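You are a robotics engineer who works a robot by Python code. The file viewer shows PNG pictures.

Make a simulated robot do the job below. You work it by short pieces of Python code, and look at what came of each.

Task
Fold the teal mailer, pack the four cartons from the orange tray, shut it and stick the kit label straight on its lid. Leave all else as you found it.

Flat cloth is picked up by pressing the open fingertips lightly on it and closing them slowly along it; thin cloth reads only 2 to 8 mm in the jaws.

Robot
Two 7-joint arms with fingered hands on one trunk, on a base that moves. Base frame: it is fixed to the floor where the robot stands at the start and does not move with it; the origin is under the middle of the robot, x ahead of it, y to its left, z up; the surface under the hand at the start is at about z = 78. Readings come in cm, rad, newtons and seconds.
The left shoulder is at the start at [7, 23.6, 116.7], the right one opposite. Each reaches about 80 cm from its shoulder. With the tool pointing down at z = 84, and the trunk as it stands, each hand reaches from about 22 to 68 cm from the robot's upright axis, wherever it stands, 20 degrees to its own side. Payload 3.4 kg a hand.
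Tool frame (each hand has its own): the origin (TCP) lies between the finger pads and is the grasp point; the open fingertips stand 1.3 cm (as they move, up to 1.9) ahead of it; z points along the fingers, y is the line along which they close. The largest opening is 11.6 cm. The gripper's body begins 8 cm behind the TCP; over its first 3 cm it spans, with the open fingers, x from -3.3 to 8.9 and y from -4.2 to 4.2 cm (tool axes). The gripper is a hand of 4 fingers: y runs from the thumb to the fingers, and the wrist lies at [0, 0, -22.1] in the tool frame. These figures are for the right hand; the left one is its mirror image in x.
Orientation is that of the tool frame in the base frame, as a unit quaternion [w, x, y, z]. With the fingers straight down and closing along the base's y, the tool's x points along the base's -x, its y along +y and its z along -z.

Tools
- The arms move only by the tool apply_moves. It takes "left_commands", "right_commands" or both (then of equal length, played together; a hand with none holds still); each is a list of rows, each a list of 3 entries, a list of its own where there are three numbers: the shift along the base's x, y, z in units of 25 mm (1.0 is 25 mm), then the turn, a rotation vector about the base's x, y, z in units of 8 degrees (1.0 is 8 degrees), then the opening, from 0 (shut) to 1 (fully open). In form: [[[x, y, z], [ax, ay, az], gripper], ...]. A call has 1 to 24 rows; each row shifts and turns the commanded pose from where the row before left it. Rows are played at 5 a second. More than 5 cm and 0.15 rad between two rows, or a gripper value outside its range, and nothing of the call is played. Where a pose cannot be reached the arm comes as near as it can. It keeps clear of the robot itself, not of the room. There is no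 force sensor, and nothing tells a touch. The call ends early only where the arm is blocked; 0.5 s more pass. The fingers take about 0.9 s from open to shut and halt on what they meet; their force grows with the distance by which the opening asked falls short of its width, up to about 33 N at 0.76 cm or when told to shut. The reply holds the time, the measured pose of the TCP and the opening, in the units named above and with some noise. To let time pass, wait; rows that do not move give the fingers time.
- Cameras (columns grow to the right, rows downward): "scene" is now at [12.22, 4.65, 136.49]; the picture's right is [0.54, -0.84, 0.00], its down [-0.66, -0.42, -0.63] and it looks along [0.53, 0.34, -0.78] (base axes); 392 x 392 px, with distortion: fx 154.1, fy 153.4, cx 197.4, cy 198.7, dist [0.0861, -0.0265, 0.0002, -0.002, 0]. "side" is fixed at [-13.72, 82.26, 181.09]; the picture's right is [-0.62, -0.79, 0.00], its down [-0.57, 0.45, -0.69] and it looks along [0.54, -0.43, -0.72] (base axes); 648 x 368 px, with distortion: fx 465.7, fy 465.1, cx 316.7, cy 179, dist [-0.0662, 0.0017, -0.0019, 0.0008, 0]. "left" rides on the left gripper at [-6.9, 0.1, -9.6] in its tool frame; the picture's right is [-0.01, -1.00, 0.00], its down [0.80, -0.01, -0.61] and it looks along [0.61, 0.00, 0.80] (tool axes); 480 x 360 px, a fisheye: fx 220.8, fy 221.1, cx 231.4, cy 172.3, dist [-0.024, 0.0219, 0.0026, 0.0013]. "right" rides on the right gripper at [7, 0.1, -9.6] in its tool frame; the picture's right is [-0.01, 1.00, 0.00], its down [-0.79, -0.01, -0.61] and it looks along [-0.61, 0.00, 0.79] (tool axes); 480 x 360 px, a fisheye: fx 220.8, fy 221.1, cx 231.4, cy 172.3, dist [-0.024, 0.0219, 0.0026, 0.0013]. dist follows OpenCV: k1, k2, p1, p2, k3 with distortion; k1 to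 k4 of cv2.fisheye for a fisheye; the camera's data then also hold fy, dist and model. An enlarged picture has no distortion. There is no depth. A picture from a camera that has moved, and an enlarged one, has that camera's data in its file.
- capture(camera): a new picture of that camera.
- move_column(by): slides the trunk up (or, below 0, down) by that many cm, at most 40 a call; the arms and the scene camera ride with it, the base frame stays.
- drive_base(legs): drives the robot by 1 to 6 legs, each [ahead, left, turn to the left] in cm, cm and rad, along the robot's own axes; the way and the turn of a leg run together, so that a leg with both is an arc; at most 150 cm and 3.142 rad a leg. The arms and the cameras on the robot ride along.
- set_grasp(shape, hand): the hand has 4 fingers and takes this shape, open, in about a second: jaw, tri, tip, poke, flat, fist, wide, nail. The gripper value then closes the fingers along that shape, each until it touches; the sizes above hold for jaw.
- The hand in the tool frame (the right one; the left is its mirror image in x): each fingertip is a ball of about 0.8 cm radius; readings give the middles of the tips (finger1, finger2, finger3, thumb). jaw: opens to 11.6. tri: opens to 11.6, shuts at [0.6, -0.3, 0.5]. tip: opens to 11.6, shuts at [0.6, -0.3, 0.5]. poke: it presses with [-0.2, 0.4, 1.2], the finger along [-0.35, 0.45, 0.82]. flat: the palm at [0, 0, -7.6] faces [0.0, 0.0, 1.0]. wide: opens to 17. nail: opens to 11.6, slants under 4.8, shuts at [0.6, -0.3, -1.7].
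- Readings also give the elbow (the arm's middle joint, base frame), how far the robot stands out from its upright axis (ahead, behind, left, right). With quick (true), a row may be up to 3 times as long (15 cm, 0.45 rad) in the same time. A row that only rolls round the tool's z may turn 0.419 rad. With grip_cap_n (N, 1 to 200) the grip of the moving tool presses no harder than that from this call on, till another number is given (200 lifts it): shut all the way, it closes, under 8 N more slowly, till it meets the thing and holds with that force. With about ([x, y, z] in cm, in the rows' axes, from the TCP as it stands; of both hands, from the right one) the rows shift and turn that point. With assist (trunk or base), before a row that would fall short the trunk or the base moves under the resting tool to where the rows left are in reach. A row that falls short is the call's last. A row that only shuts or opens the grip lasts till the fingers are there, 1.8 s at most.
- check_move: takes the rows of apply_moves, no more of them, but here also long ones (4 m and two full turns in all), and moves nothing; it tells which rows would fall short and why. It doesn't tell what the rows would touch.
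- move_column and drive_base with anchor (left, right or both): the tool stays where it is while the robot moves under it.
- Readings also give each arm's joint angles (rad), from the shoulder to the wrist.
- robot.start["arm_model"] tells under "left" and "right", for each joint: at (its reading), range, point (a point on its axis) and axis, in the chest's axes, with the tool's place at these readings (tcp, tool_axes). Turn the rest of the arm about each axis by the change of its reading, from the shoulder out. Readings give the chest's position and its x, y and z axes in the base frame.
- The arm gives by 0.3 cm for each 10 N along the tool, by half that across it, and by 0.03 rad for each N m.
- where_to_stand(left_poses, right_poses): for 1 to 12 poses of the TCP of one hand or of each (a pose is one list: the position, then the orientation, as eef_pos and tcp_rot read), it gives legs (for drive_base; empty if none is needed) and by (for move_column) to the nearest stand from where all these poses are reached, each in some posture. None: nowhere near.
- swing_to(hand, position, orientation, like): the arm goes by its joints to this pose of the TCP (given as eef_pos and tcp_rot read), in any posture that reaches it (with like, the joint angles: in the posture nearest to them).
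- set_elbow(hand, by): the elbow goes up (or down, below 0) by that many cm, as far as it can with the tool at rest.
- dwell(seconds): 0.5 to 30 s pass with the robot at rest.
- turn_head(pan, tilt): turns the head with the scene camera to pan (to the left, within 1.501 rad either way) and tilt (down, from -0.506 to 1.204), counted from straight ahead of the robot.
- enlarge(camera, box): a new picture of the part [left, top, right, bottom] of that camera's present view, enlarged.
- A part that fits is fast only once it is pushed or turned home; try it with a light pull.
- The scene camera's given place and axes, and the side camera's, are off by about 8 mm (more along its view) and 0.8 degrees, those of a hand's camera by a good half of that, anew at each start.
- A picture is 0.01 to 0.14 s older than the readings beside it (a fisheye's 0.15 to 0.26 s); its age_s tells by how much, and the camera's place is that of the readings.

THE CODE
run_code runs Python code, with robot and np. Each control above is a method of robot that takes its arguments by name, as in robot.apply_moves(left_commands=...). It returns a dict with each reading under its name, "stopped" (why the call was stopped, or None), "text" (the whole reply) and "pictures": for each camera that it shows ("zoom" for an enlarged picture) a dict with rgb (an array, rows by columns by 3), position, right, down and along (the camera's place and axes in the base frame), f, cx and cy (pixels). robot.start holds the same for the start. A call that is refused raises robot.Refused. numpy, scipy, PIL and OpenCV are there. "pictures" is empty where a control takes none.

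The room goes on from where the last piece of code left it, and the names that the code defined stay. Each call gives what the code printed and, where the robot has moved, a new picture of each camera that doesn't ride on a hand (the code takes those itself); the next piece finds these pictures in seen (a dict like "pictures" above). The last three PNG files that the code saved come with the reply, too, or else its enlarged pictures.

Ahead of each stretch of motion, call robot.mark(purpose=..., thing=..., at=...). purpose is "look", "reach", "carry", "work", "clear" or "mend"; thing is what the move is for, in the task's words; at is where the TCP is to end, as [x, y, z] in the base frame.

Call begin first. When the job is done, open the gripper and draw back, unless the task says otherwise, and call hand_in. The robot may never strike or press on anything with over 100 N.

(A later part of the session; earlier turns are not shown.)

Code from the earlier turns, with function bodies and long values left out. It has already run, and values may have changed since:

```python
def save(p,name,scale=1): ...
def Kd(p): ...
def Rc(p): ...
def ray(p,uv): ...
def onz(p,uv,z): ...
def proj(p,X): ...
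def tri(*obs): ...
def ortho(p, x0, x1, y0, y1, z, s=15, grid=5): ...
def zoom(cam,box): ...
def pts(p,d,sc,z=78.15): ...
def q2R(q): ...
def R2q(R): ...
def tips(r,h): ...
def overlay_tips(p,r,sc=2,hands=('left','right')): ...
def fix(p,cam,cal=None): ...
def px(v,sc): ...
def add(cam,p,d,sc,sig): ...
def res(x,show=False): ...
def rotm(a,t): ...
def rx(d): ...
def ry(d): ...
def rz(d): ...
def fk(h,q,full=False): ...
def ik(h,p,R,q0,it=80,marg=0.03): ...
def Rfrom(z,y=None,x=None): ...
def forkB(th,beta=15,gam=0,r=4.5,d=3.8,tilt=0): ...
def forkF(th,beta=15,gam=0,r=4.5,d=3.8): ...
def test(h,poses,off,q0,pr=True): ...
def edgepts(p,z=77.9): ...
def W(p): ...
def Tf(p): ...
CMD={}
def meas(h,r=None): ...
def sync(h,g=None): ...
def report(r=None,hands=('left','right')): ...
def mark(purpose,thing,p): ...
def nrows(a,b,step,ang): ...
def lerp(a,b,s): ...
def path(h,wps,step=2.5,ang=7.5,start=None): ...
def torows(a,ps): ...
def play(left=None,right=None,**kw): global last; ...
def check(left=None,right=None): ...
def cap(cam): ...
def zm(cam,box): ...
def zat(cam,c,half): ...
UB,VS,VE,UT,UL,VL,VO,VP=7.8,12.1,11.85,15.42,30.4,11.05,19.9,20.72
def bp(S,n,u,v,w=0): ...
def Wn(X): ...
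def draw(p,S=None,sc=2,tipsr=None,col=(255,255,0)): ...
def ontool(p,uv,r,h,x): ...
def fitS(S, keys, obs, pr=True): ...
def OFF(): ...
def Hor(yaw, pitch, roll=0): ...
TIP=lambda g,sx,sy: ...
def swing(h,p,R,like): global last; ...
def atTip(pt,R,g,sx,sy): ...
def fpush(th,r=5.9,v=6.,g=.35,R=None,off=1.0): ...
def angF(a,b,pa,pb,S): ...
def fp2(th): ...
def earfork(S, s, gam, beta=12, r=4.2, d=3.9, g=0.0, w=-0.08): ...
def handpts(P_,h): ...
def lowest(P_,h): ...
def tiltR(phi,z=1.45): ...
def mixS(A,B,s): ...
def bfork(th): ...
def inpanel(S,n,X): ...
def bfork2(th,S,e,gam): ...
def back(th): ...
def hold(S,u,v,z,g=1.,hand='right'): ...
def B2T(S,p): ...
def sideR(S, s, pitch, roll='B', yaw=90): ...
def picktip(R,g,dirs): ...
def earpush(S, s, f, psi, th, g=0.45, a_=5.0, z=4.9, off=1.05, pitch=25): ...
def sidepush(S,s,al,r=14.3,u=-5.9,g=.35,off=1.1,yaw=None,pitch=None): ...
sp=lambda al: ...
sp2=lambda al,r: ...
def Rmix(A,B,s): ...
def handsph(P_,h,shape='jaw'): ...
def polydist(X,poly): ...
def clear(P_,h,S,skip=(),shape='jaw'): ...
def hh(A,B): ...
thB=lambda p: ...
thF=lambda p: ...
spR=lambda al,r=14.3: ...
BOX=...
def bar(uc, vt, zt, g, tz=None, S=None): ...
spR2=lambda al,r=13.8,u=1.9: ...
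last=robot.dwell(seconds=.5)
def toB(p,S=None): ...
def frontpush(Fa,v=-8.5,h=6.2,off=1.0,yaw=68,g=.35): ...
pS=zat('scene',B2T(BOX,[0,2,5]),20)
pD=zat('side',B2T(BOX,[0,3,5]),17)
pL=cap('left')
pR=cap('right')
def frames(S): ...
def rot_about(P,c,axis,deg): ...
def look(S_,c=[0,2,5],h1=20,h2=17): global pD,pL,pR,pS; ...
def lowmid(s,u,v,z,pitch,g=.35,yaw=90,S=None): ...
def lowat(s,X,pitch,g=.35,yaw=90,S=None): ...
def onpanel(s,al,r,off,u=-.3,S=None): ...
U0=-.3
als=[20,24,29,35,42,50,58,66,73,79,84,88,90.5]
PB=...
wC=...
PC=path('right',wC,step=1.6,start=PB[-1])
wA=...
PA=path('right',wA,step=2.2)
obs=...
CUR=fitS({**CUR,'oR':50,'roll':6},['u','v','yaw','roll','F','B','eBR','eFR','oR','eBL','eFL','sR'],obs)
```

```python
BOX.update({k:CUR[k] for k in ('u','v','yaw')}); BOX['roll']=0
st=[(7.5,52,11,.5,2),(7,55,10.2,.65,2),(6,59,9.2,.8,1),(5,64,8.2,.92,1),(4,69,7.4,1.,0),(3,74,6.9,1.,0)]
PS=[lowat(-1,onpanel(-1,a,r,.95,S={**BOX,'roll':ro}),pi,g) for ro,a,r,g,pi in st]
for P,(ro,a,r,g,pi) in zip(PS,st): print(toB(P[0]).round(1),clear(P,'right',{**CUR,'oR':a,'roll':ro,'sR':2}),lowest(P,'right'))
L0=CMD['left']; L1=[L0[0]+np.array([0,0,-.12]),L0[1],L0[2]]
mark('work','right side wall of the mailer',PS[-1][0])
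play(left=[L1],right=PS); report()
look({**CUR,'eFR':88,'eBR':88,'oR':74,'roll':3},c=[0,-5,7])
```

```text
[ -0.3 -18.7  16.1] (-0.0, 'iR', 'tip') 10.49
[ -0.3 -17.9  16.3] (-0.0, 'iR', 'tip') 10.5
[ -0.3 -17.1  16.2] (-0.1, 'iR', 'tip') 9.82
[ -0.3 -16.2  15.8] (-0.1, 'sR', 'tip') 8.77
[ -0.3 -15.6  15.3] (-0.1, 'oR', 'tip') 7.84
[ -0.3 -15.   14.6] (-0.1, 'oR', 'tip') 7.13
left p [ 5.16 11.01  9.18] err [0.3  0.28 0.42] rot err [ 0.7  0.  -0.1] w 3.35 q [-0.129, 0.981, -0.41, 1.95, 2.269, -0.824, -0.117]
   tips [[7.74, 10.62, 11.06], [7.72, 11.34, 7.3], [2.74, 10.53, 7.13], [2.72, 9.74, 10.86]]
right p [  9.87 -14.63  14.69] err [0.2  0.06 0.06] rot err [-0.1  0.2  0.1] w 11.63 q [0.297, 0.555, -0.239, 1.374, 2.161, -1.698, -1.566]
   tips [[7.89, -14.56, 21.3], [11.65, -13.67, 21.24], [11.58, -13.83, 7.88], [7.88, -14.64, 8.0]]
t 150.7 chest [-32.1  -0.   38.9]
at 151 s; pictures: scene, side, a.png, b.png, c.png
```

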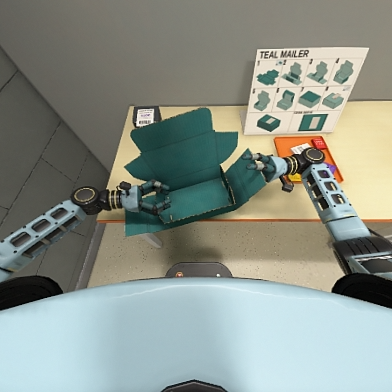

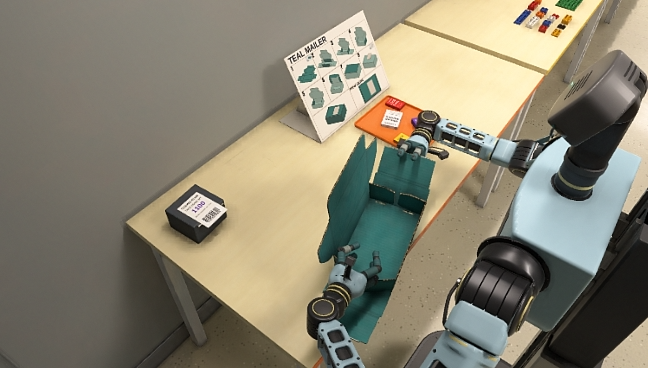

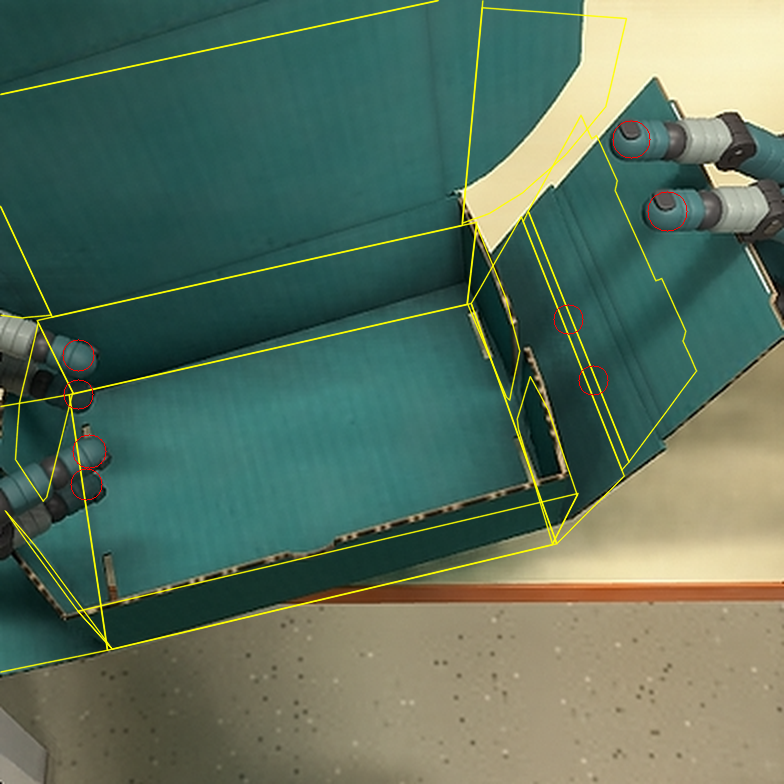

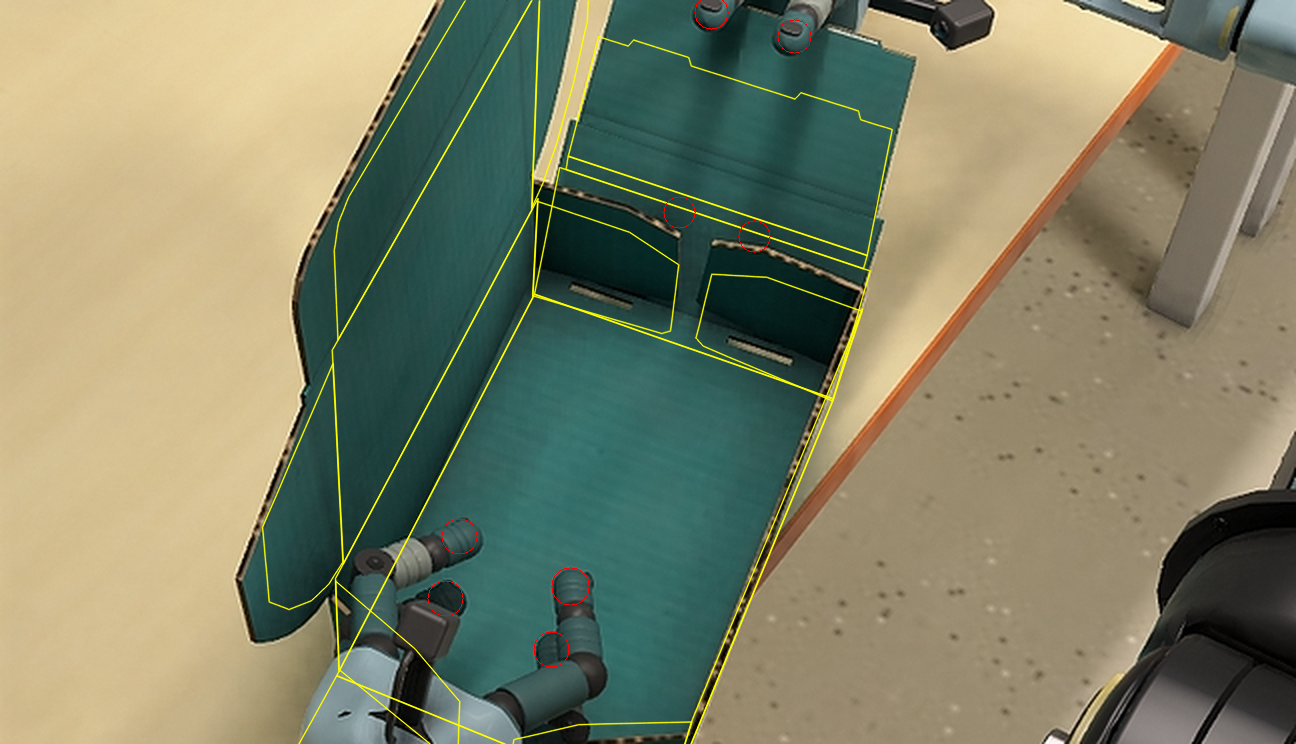

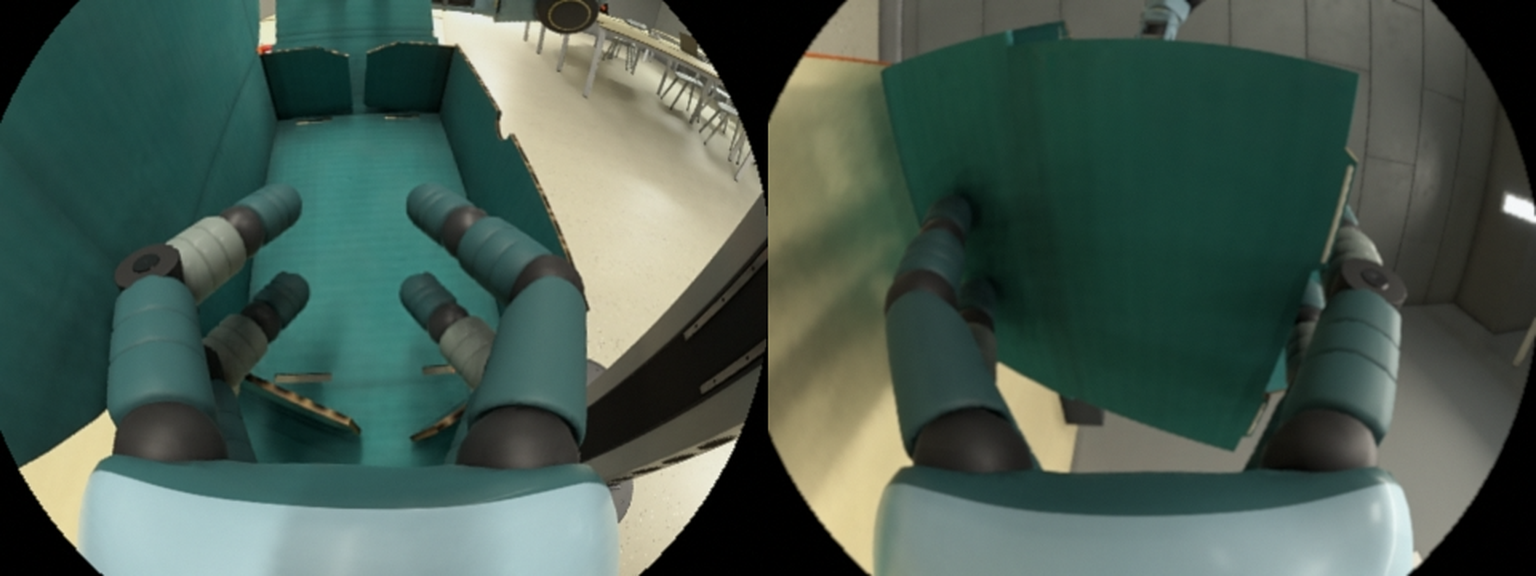

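```python
obs=[(pS,2,'F',(-15.42,11.85),(66,617)),(pS,2,'F',(-15.42,-11.85),(565,476)),(pS,2,'B',(15.42,-11.85),(461,192)),(pS,2,'base',(-7.8,12),(111,649)),
(pS,2,'eFR',(-13.57,-19.05),(528,348)),(pS,2,'oR',(-7.8,-19.9),(664,449)),(pS,2,'oR',(7.8,-19.9),(551,185)),(pS,2,'iR',(7.07,-28),(655,78)),
(pD,2,'B',(15.42,-11.85),(535,180)),(pD,2,'F',(-15.42,-11.85),(860,290)),(pD,2,'eBR',(13.57,-19.05),(680,235)),(pD,2,'eFR',(-13.57,-19.05),(712,242)),
(pD,2,'wL',(27.25,17.78),(238,579)),(pD,2,'wL',(22,17.78),(250,641)),(pD,2,'iR',(-7.07,-28),(914,58)),(pD,2,'oR',(-7.8,-19.9),(882,221)),(pD,2,'oR',(7.8,-19.9),(571,121)),
(pR,1.6,'base',(-7.8,-12.1),(881-768,70)),(pR,1.6,'iR',(-7.07,-28),(1357-768,73)),(pR,1.6,'iR',(7.07,-28),(1233-768,450)),
(pL,1.6,'F',(-15.42,-11.85),(457,47)),(pL,1.6,'B',(15.42,-11.85),(262,55)),(pL,1.6,'eBL',(8.44,19.03),(357,433)),(pL,1.6,'eFL',(-8.44,19.03),(412,440))]
CUR=fitS({**CUR,'oR':55,'roll':9},['u','v','yaw','roll','F','B','eBR','eFR','oR','eBL','eFL','sR'],obs)
print([inpanel(CUR,'oR',t).round(2) for t in Tf(tips(last,'right'))])
BOX.update({k:CUR[k] for k in ('u','v','yaw')})
ro=CUR['roll']
st=[(ro,62,4.4,1.,-1),(ro,69,4.4,1.,-3),(ro,76,4.4,1.,-5),(ro,83,4.3,1.,-6),(ro,89,4.2,1.,-6),(ro-1.5,90,4.1,1,-6),(ro-3,90,4.1,1,-6),(ro-4.5,90,4.1,1,-6)]
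PS=[lowat(-1,onpanel(-1,a,r,.85,S={**BOX,'roll':ro_}),pi,g) for ro_,a,r,g,pi in st]
for P,(ro_,a,r,g,pi) in zip(PS,st): print(toB(P[0]).round(1),toB(onpanel(-1,a,r,.85,S={**BOX,'roll':ro_})).round(2),clear(P,'right',{**CUR,'oR':a,'roll':ro_,'sR':1},skip=('oR',)),lowest(P,'right'))
```

```text
{'u': 6.74, 'v': 0.13, 'yaw': 12.78, 'roll': 8.92, 'F': 87.05, 'B': 88.33, 'eBR': 84.22, 'eFR': 84.23, 'oR': 54.33, 'eBL': 70.67, 'eFL': 65.83, 'sR': 4.58} res 3.0
[array([ -2.12, -28.79,   5.31]), array([  1.74, -28.73,   5.31]), array([  1.63, -16.86,  -0.83]), array([ -2.15, -16.95,  -0.75])]
[ -0.3 -14.7  14.5] [ -0.3  -14.05   7.88] (-0.1, 'iR', 'fin') 6.98
[ -0.3 -14.4  14.7] [ -0.3  -13.56   8.13] (0.1, 'iR', 'fin') 7.23
[ -0.3 -14.1  14.8] [ -0.3  -13.04   8.31] (0.4, 'eBR', 'tip') 7.41
[ -0.3 -13.7  14.8] [ -0.3  -12.51   8.33] (-0.1, 'eBR', 'tip') 7.23
[ -0.3 -13.3  14.8] [ -0.3  -12.07   8.28] (-0.5, 'eBR', 'tip') 7.18
[ -0.3 -13.4  14.1] [ -0.3  -12.21   7.55] (-0.6, 'eBR', 'tip') 6.45
[ -0.3 -13.6  13.4] [ -0.3  -12.39   6.91] (-0.6, 'eBR', 'tip') 5.81
[ -0.3 -13.7  12.8] [ -0.3  -12.56   6.27] (-0.6, 'eBR', 'tip') 5.17
at 151 s; pictures: none, as the robot has not moved
```

```python
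st=[(ro,62,4.85,1.,-1),(ro,69,4.85,1.,-3),(ro,76,4.8,1.,-5),(ro,83,4.7,1.,-6),(ro,89,4.6,1.,-6),(ro-1.5,90,4.5,1,-6),(ro-3,90,4.4,1,-6),(ro-4.5,90,4.3,1,-6)]
PS=[lowat(-1,onpanel(-1,a,r,.85,S={**BOX,'roll':ro_}),pi,g) for ro_,a,r,g,pi in st]
play(right=PS); report()
look({**CUR,'eFR':90,'eBR':90,'oR':90,'roll':ro-4.5,'sR':1},c=[0,-5,7])
```

```text
left p [ 5.12 10.78  9.22] err [0.26 0.05 0.46] rot err [ 0.7 -0.1 -0.3] w 3.35 q [-0.124, 0.977, -0.414, 1.948, 2.267, -0.826, -0.115]
   tips [[7.7, 10.38, 11.1], [7.69, 11.11, 7.35], [2.71, 10.31, 7.16], [2.68, 9.52, 10.89]]
right p [  9.69 -13.34  13.02] err [ 0.21 -0.02  0.04] rot err [-0.  -0.2 -0. ] w 11.43 q [0.29, 0.476, -0.246, 1.269, 2.18, -1.73, -1.649]
   tips [[7.83, -13.96, 19.63], [11.59, -13.06, 19.61], [11.37, -11.75, 6.65], [7.7, -12.72, 6.53]]
t 152.9 chest [-32.1   0.   38.8]
at 153 s; pictures: scene, side, a.png, b.png, c.png
```

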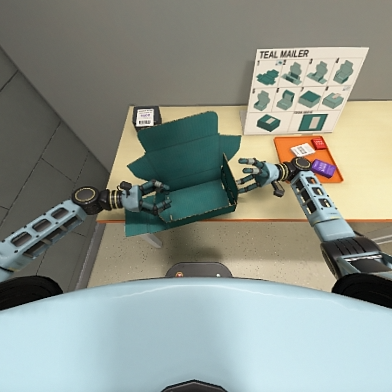

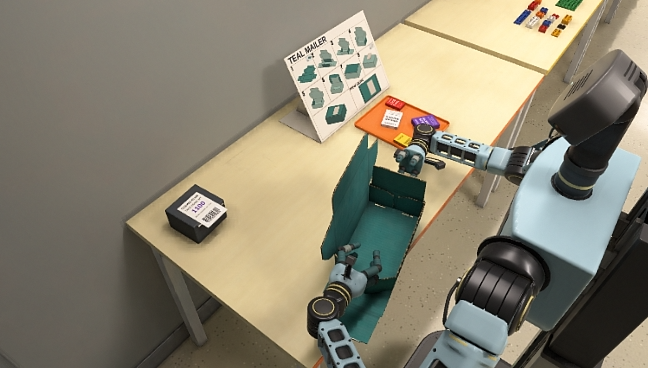

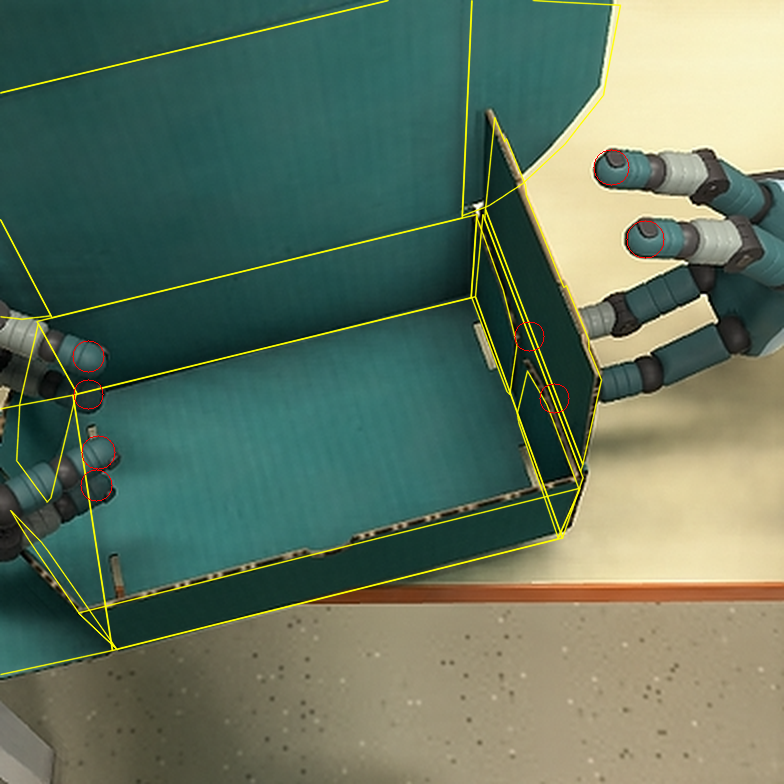

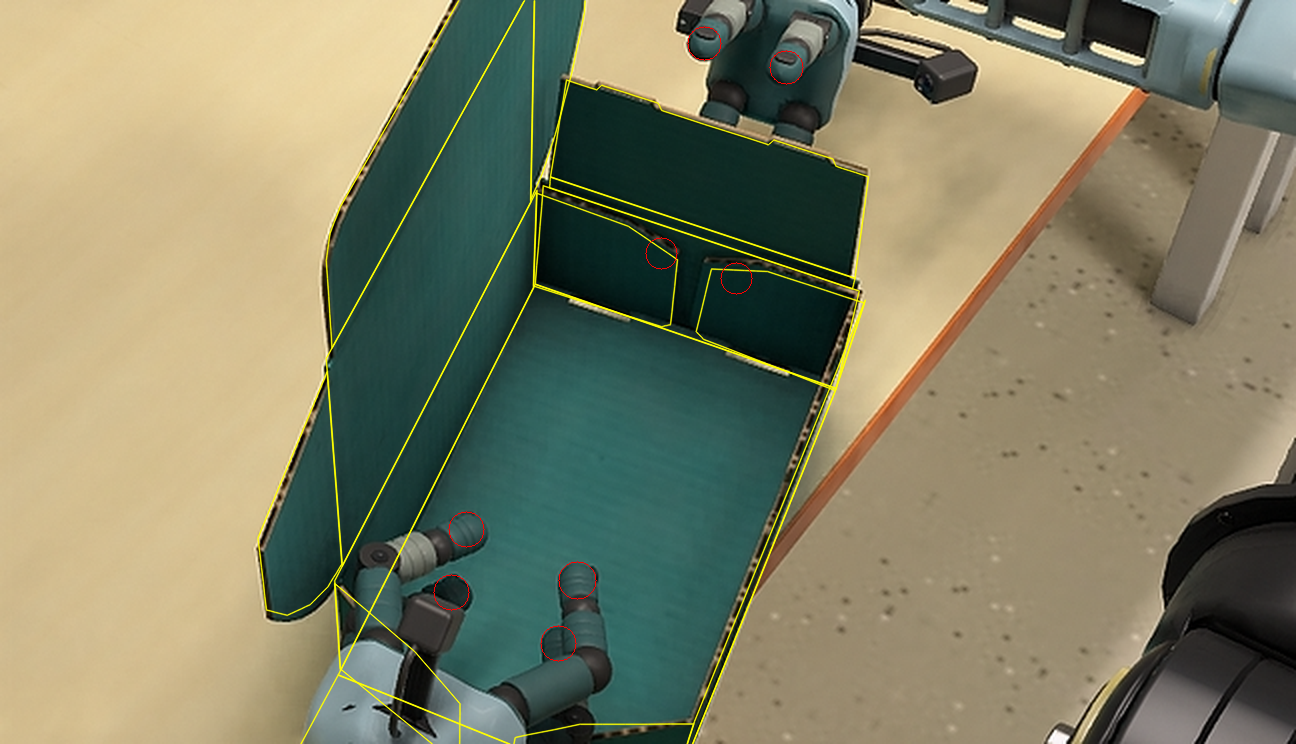

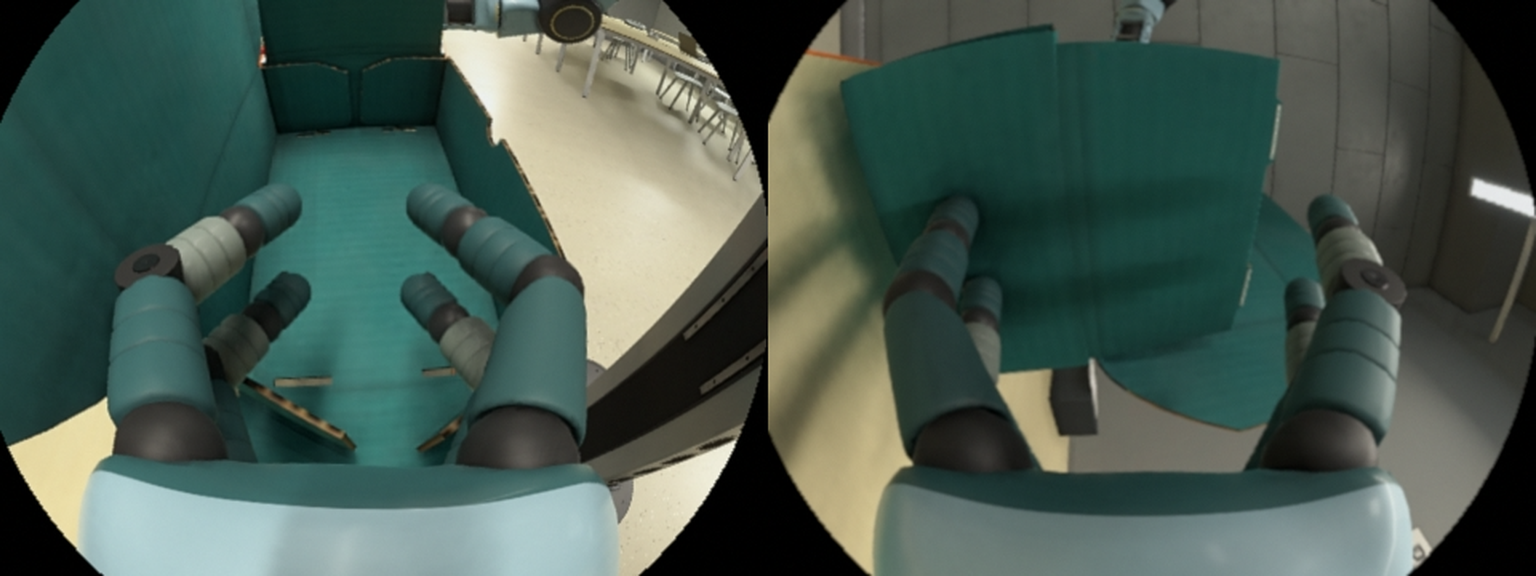

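```python
obs=[(pS,2,'F',(-15.42,11.85),(79,612)),(pS,2,'F',(-15.42,-11.85),(579,479)),(pS,2,'base',(-7.8,12),(114,649)),
(pS,2,'eFR',(-13.57,-19.05),(526,361)),(pS,2,'oR',(-7.8,-19.9),(587,473)),(pS,2,'iR',(7.07,-28),(489,111)),(pS,2,'iR',(-7.07,-28),(601,374)),
(pD,2,'B',(15.42,-11.85),(537,187)),(pD,2,'F',(-15.42,-11.85),(858,295)),(pD,2,'eFR',(-13.57,-19.05),(706,259)),
(pD,2,'wL',(27.25,17.78),(259,547)),(pD,2,'wL',(22,17.78),(266,617)),(pD,2,'iR',(-7.07,-28),(867,170)),(pD,2,'iR',(7.07,-28),(563,77)),
(pR,1.6,'base',(-7.8,-12.1),(841-768,82)),(pR,1.6,'oR',(-7.8,-19.9),(1054-768,30)),(pR,1.6,'iR',(-7.07,-28),(1278-768,60)),(pR,1.6,'iR',(7.07,-28),(1231-768,328)),(pR,1.6,'oR',(7.8,-19.9),(1089-768,366)),
(pL,1.6,'F',(-15.42,-11.85),(449,58)),(pL,1.6,'B',(15.42,-11.85),(263,66)),(pL,1.6,'eBL',(8.44,19.03),(353,448)),(pL,1.6,'eFL',(-8.44,19.03),(419,449))]
CUR=fitS({**CUR,'oR':88,'roll':6,'sR':1,'eBR':89},['u','v','yaw','roll','F','B','eFR','oR','eBL','eFL','sR'],obs)
print([inpanel(CUR,'oR',t).round(2) for t in Tf(tips(last,'right'))])
BOX.update({k:CUR[k] for k in ('u','v','yaw')})
```

```text
{'u': 6.79, 'v': 0.04, 'yaw': 13.08, 'roll': 5.59, 'F': 88.41, 'B': 88.73, 'eFR': 89.22, 'oR': 88.55, 'eBL': 64.2, 'eFL': 61.2, 'sR': 3.7} res 2.3
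[array([ -2.15, -28.94,  -3.11]), array([  1.71, -28.92,  -3.08]), array([  1.79, -16.1 ,  -0.83]), array([ -2.  , -15.96,  -0.93])]
at 153 s; pictures: none, as the robot has not moved
```

```python
def book(s,beta,d1=3.8,d2=4.6,o1=.9,o2=.9,al=90,S=None,u=-.3,f=.53,pitch=None):
    S=S or BOX; n='L' if s>0 else 'R'; Q={**S,'o'+n:al,'s'+n:beta*f,'i'+n:beta*(1-f)}
    A=bp(Q,'o'+n,u,s*(19.9-d1),-o1); Bq=bp(Q,'i'+n,u,s*(20.72+d2),-o2)
    d=rz(-S['yaw'])@(Bq-A); pi=np.degrees(np.arctan2(-s*d[1],d[2])); g=(np.linalg.norm(d)/2-.8)/5.8
    R=sideR(S,s,pi,'A',90); return [(A+Bq)/2-.5*R[:,2],R,float(np.clip(g,0,1))]
st=[(4.5,89.5,4.0,1.,-6),(3.2,89.5,4.0,1.,-5.5),(1.9,89.5,4.0,1.,-5),(.7,89.5,4.,1.,-4),(0,89.5,3.9,1.,-3.5),(0,89.5,3.9,.88,-3),(0,89.5,3.9,.76,-2.5),(0,89.5,3.9,.67,-1.5)]
PS=[lowat(-1,onpanel(-1,a,r,.88,S={**BOX,'roll':ro_}),pi,g) for ro_,a,r,g,pi in st]
bs=[6,16,27,39,51,63,75,87,100]
PK=[book(-1,b,d1=3.9) for b in bs]
for P,b in zip(PK,bs): print(b,toB(P[0]).round(2),round(P[2],2),round(np.degrees(np.arcsin(-P[1][2,2])),1),clear(P,'right',{**CUR,'roll':0,'oR':90,'sR':b*.53,'iR':b*.47},skip=('eFR','eBR')),clear(P,'right',{**CUR,'roll':0},skip=('eFR','eBR','oR','sR','iR')))
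check(right=PS+PK)
```

```text
6 [ -0.3  -13.23   8.87] 0.67 3.2 (-0.2, 'oR', 'tip') (3.1, 'base', 'tip')
16 [ -0.3  -12.78   8.92] 0.68 8.6 (-0.2, 'oR', 'tip') (3.1, 'base', 'tip')
27 [ -0.3  -12.29   8.88] 0.68 14.6 (-0.2, 'oR', 'tip') (3.1, 'base', 'tip')
39 [ -0.3  -11.77   8.73] 0.68 21.0 (-0.2, 'oR', 'tip') (3.1, 'base', 'tip')
51 [ -0.3  -11.3    8.49] 0.66 27.5 (-0.2, 'oR', 'tip') (3.1, 'base', 'tip')
63 [ -0.3  -10.89   8.17] 0.64 34.0 (-0.2, 'oR', 'tip') (3.1, 'base', 'tip')
75 [ -0.3  -10.56   7.77] 0.61 40.5 (-0.2, 'oR', 'tip') (3.1, 'base', 'tip')
87 [ -0.3  -10.32   7.32] 0.57 47.1 (-0.2, 'oR', 'tip') (2.6, 'wR', 'box')
100 [ -0.3  -10.17   6.8 ] 0.52 54.3 (-0.2, 'oR', 'tip') (2.2, 'wR', 'box')
every row is in reach
right fingertips at the last pose, as now bent (base frame): [[35.1, 18.8, 88.2], [38.5, 20.5, 88.2], [43.3, 11.0, 80.6], [40.0, 9.3, 80.6]]
at 153 s; pictures: scene, side
```

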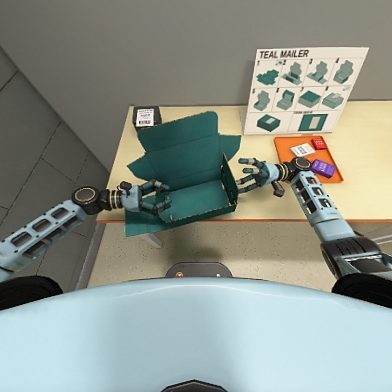

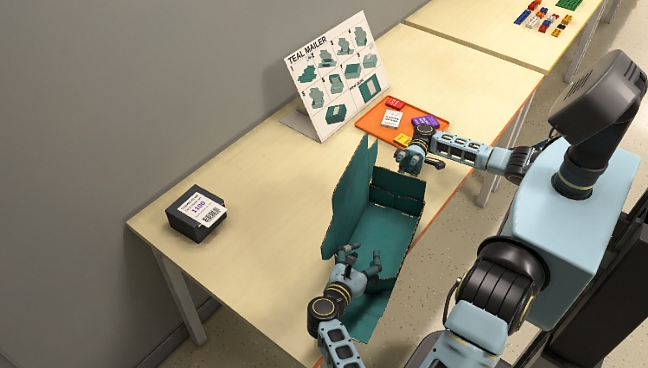

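```python
for P in PK[:5]: P[2]=.67
L0=CMD['left']; L1=[L0[0]+np.array([0,0,.12]),L0[1],L0[2]]
mark('work','right inner wall of the mailer',PK[-1][0])
play(left=[L0,L0,L1],right=PS+PK); report()
look({**CUR,'eFR':90,'eBR':90,'oR':90,'roll':0,'sR':53,'iR':47},c=[0,-5,6],h1=17,h2=15)
```

```text
left p [ 4.99 10.77  8.89] err [0.13 0.04 0.01] rot err [-0.1  0.1 -0. ] w 3.3 q [-0.136, 0.967, -0.41, 1.941, 2.276, -0.827, -0.133]
   tips [[7.57, 10.42, 10.77], [7.55, 11.08, 7.01], [2.57, 10.26, 6.85], [2.55, 9.52, 10.58]]
right p [ 9.   -9.87  6.83] err [0.2  0.07 0.03] rot err [-0.1  0.1  0.1] w 6.04 q [0.469, 0.679, -0.625, 1.841, 1.386, -1.51, -1.082]
   tips [[6.41, -7.03, 8.66], [10.01, -6.25, 8.73], [11.52, -12.19, 4.29], [7.74, -13.05, 4.2]]
t 157.6 chest [-32.    0.1  38.9]
at 158 s; pictures: scene, side, a.png, b.png, c.png
```

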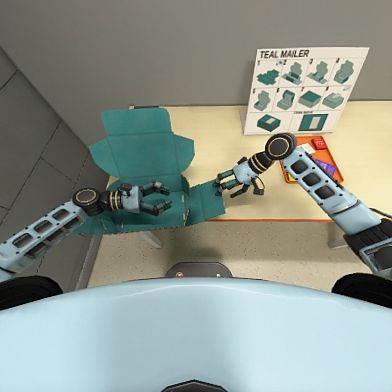

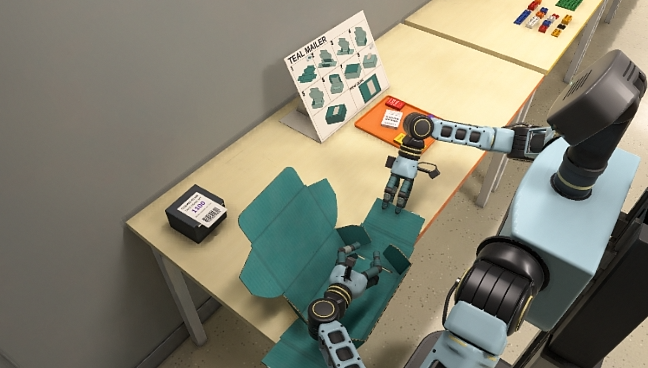

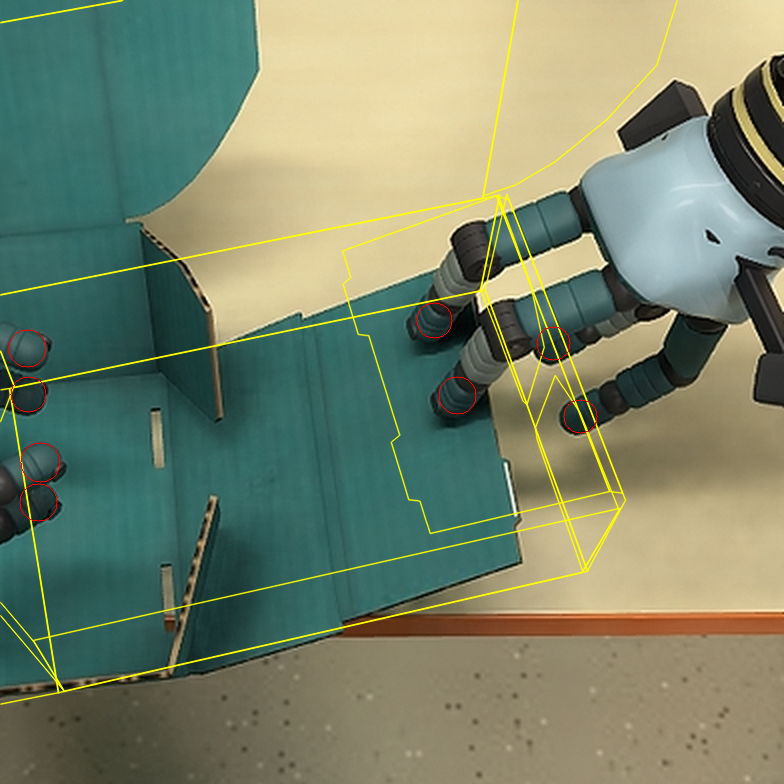

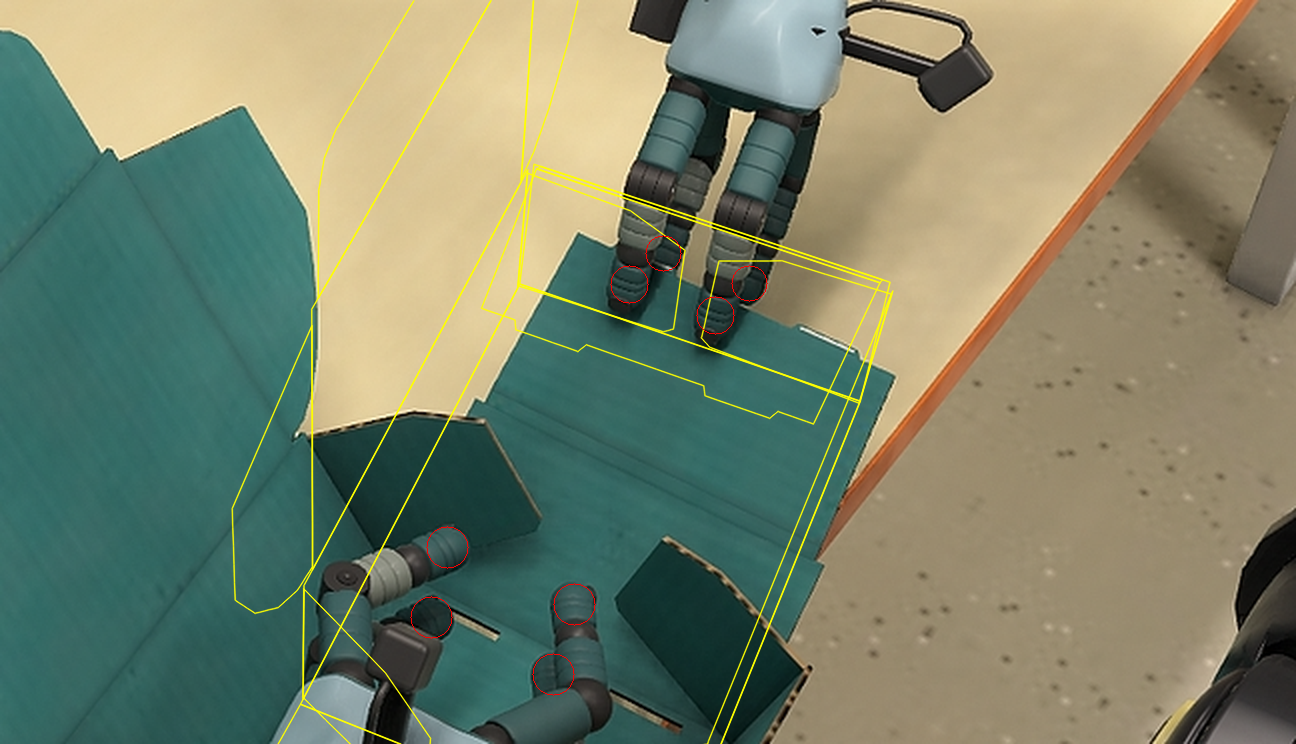

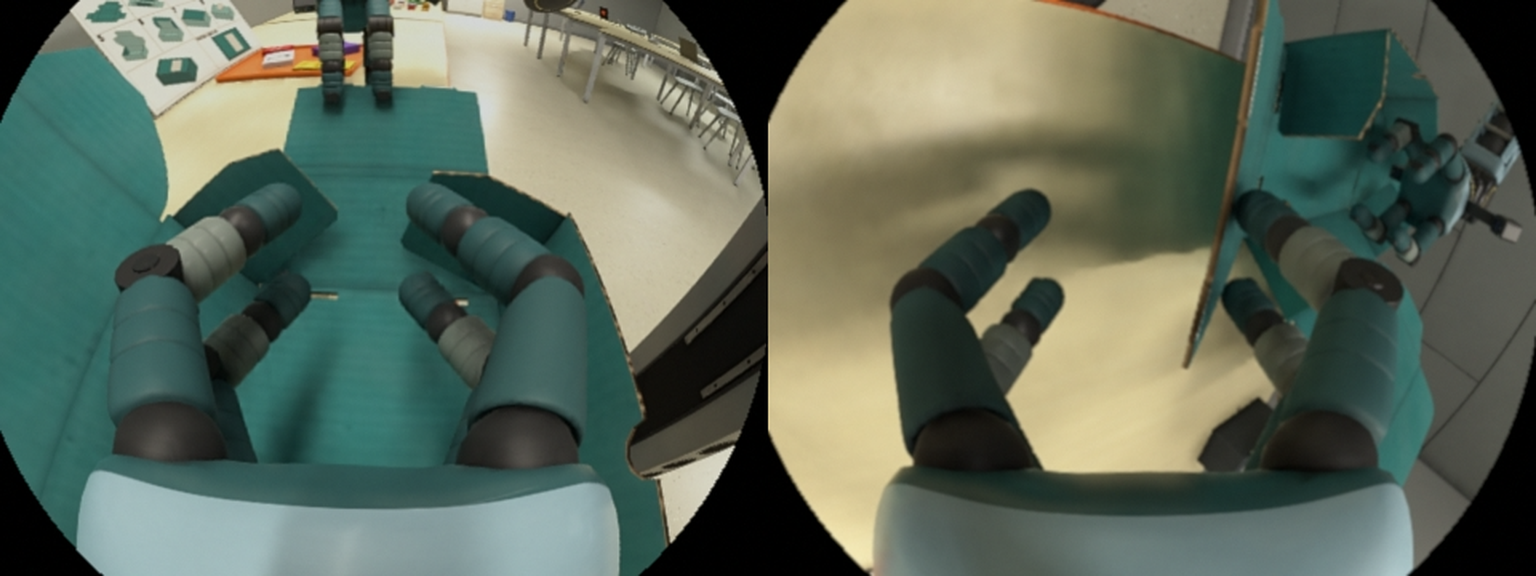

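```python
BOX.update(u=5,v=15,yaw=5)
pS=zat('scene',B2T(BOX,[3,0,4]),30); pD=zat('side',B2T(BOX,[3,3,4]),27); pL=cap('left'); pR=cap('right')
save(pS,'a.png',2.5); save(pD,'b.png',2)
```

```text
at 158 s; pictures: a.png, b.png
```

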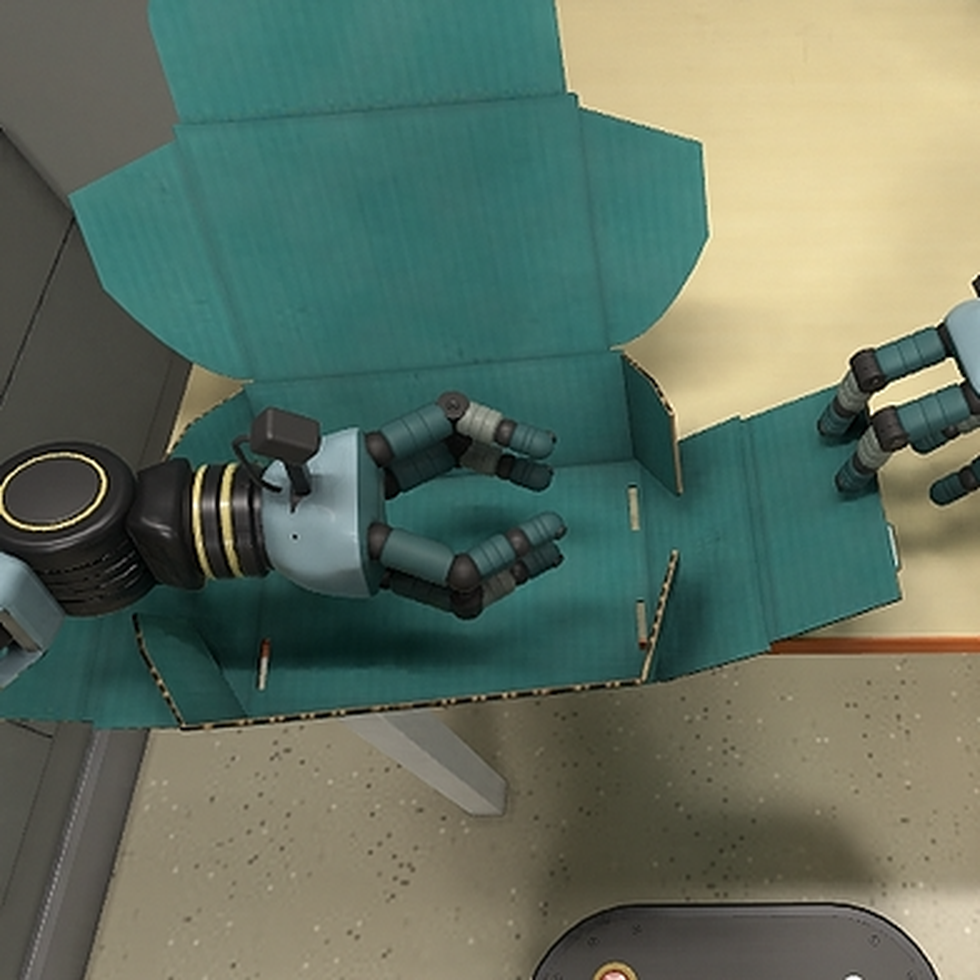

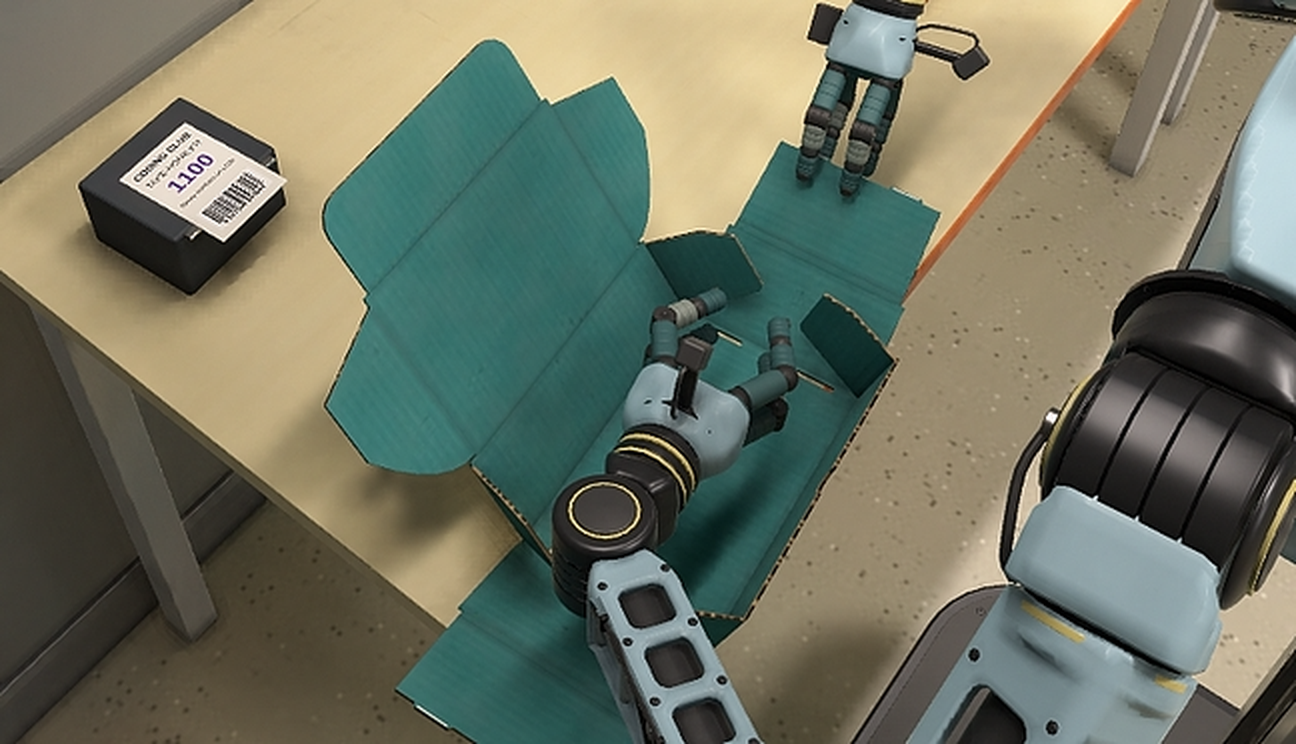

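```python
obs=[(pS,2.5,n,uv,p) for n,uv,p in [('F',(-15.42,-11.85),(642,681)),('F',(-15.42,11.85),(183,727)),('B',(15.42,-11.85),(622,350)),('B',(15.42,11.85),(245,384)),('base',(7.8,-12),(636,460)),('eBR',(13.57,-19.05),(675,413)),('eBR',(8.44,-19.03),(680,492)),('eFR',(-13.57,-19.05),(676,552)),('eFL',(-13.57,19.05),(135,616)),('oR',(7.8,-19.9),(740,416)),('oR',(-7.8,-19.9),(772,652)),('iR',(-7.07,-28),(901,599)),('wR',(27.25,-17.78),(701,143)),('wR',(22,-17.78),(708,236)),('wL',(27.25,17.78),(70,197)),('wL',(22,17.78),(103,287)),('lid',(30.4,11.05),(174,125)),('lid',(30.4,-11.05),(577,94))]]
obs+=[(pD,2,n,uv,p) for n,uv,p in [('F',(-15.42,-11.85),(894,360)),('B',(15.42,-11.85),(644,243)),('B',(15.42,11.85),(472,463)),('F',(-15.42,11.85),(742,618)),('iR',(7.07,-28),(781,142)),('iR',(-7.07,-28),(940,212)),('oR',(-7.8,-19.9),(904,307)),('oL',(7.8,19.9),(459,607)),('iL',(7.07,28),(395,692)),('wL',(27.25,17.78),(325,404)),('wL',(22,17.78),(367,463)),('wR',(27.25,-17.78),(611,78)),('eFR',(-13.57,-19.05),(827,295)),('eFR',(-8.44,-19.03),(801,323)),('eBR',(13.57,-19.05),(735,235)),('eBR',(8.44,-19.03),(762,288)),('eBL',(14.9,16.5),(527,524))]]
CUR=fitS({**CUR,'u':5,'v':17,'yaw':5,'roll':0,'F':62,'B':52,'oR':28,'sR':0,'oL':15,'eFR':70,'eBR':70},['u','v','yaw','F','B','lid','eFR','eBR','oR','sR','eBL','eFL','oL'],obs)
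save(draw(pS,CUR,2.5,last),'a.png');save(draw(pD,CUR,2,last),'b.png')
print(clear(CMD['left'],'left',CUR,shape='wide'),clear(CMD['right'],'right',CUR))
print([inpanel(CUR,'iR',t).round(2) for t in Tf(tips(last,'right'))])
```

```text
{'u': 3.7, 'v': 17.26, 'yaw': 5.76, 'F': 74.81, 'B': 57.11, 'lid': -2.76, 'eFR': 71.42, 'eBR': 66.89, 'oR': 29.76, 'sR': 1.6, 'eBL': 76.21, 'eFL': 61.3, 'oL': 19.01} res 16.5
(1.3, 'eFL', 'wrist') (0.1, 'iR', 'tip')
[array([  0.26, -27.02,   0.98]), array([  3.92, -26.7 ,   1.25]), array([  4.83, -29.57,  -5.69]), array([  0.98, -29.93,  -6.02])]
at 158 s; pictures: a.png, b.png
```

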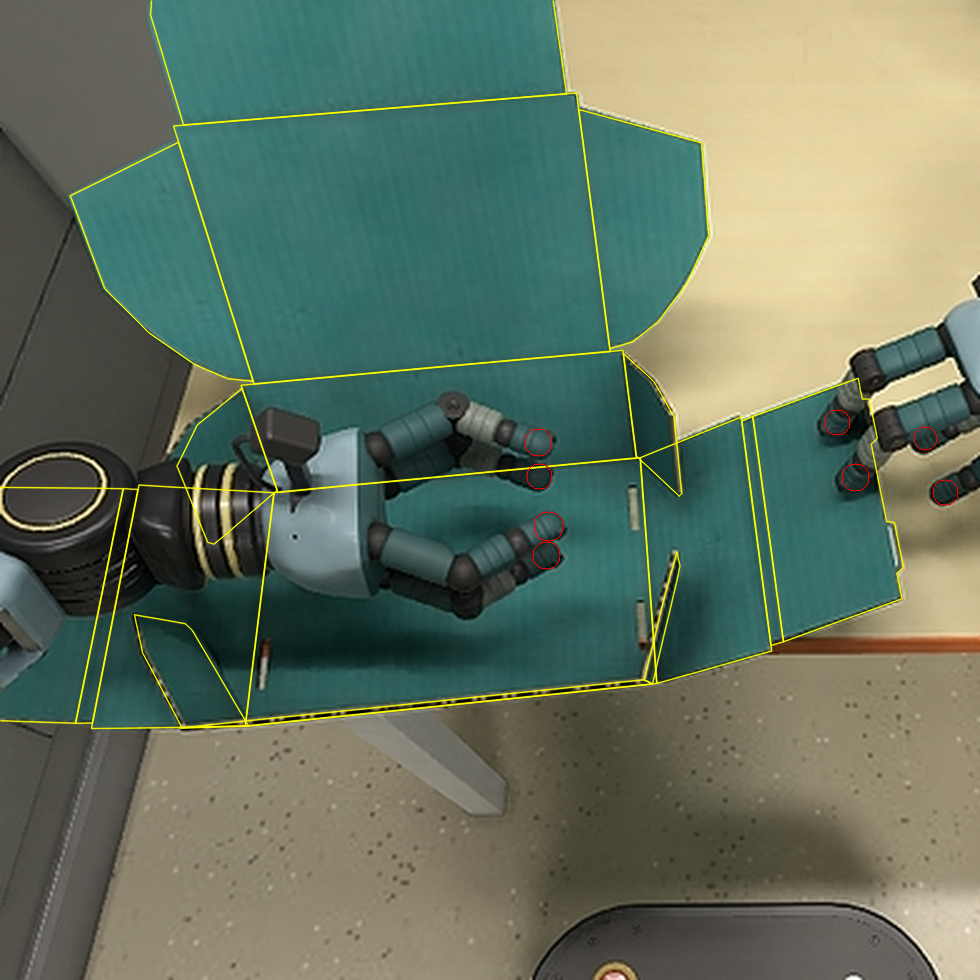

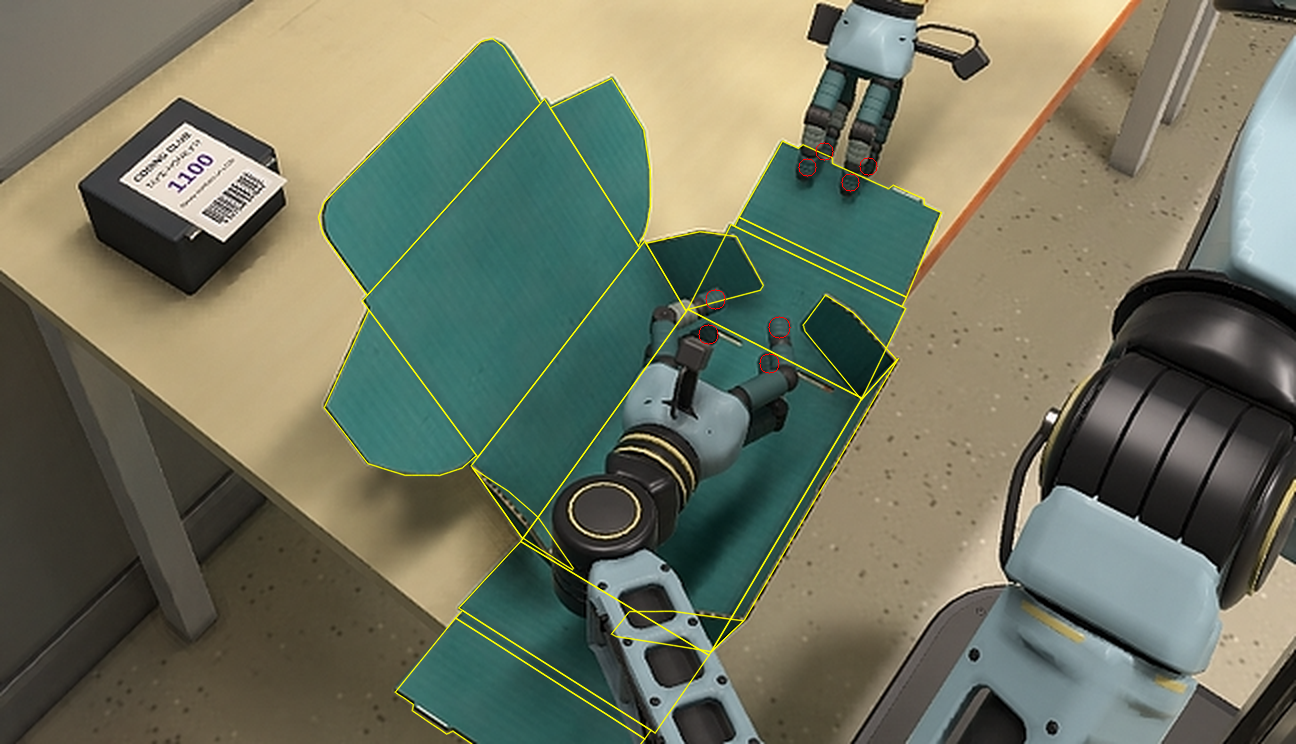

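```python
BOX.update({k:CUR[k] for k in ('u','v','yaw')}); BOX['roll']=0; CUR['eBL']=66
NEW={**BOX,'u':11,'v':3,'yaw':0}
# left: up and round to a top-down pose over the left end
L0=CMD['left']
RLd=sideR(NEW,1,90,'A',90); print(RLd.round(2))
wL=[(L0[0]+np.array([0,1,5]),None,None),(B2T(NEW,[-1,12.5,16]),RLd,None)]
PL=path('left',wL,step=2.5,ang=8)
for P in PL[::3]: print(P[0].round(1),clear(P,'left',CUR,shape='wide'))
# right: pinch the end of the right panel
def endpinch(S,al,g,u=2.,r=14.3,s=-1):
    R=sideR(S,s,al,'A',90); return [onpanel(s,al,r,0,u=u,S=S)-.5*R[:,2]+np.array([0,0,-.1]),R,g]
E0=endpinch(BOX,30.5,.3)
R0=CMD['right']
PR=path('right',[E0[:2]+[.3]],step=1.5,ang=5)
for P in PR: print(P[0].round(1),clear(P,'right',CUR),lowest(P,'right'))
check(left=PL,right=PR)
```

```text
[[ 1.  0.  0.]
 [ 0. -1. -0.]
 [ 0.  0. -1.]]
[ 4.9 11.1 10.5] (2.9, 'eFL', 'wrist')
[ 5.2 12.  14. ] (6.6, 'eBL', 'box')
[ 6.2 12.7 14.4] (8.0, 'lid', 'pip')
[ 7.3 13.5 14.9] (8.3, 'lid', 'pip')
[ 8.3 14.2 15.3] (8.2, 'lid', 'tip')
[ 9.3 15.  15.7] (8.0, 'lid', 'tip')
[ 8.7 -9.4  7. ] (0.4, 'iR', 'tip') 3.36
[ 8.6 -8.9  7.1] (0.8, 'iR', 'tip') 3.52
[ 8.4 -8.3  7.3] (1.1, 'iR', 'tip') 3.74
[ 8.3 -7.8  7.5] (1.3, 'iR', 'tip') 4.01
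[ 8.2 -7.3  7.7] (1.5, 'iR', 'tip') 4.32
every row is in reach
left fingertips at the last pose, as now bent (base frame): [[33.2, 36.7, 93.6], [36.9, 37.6, 93.5], [35.7, 42.4, 93.5], [32.0, 41.5, 93.5]]
right fingertips at the last pose, as now bent (base frame): [[35.5, 18.7, 88.6], [39.1, 19.9, 88.7], [40.4, 16.2, 82.1], [36.8, 15.0, 82.1]]
at 158 s; pictures: scene, side
```

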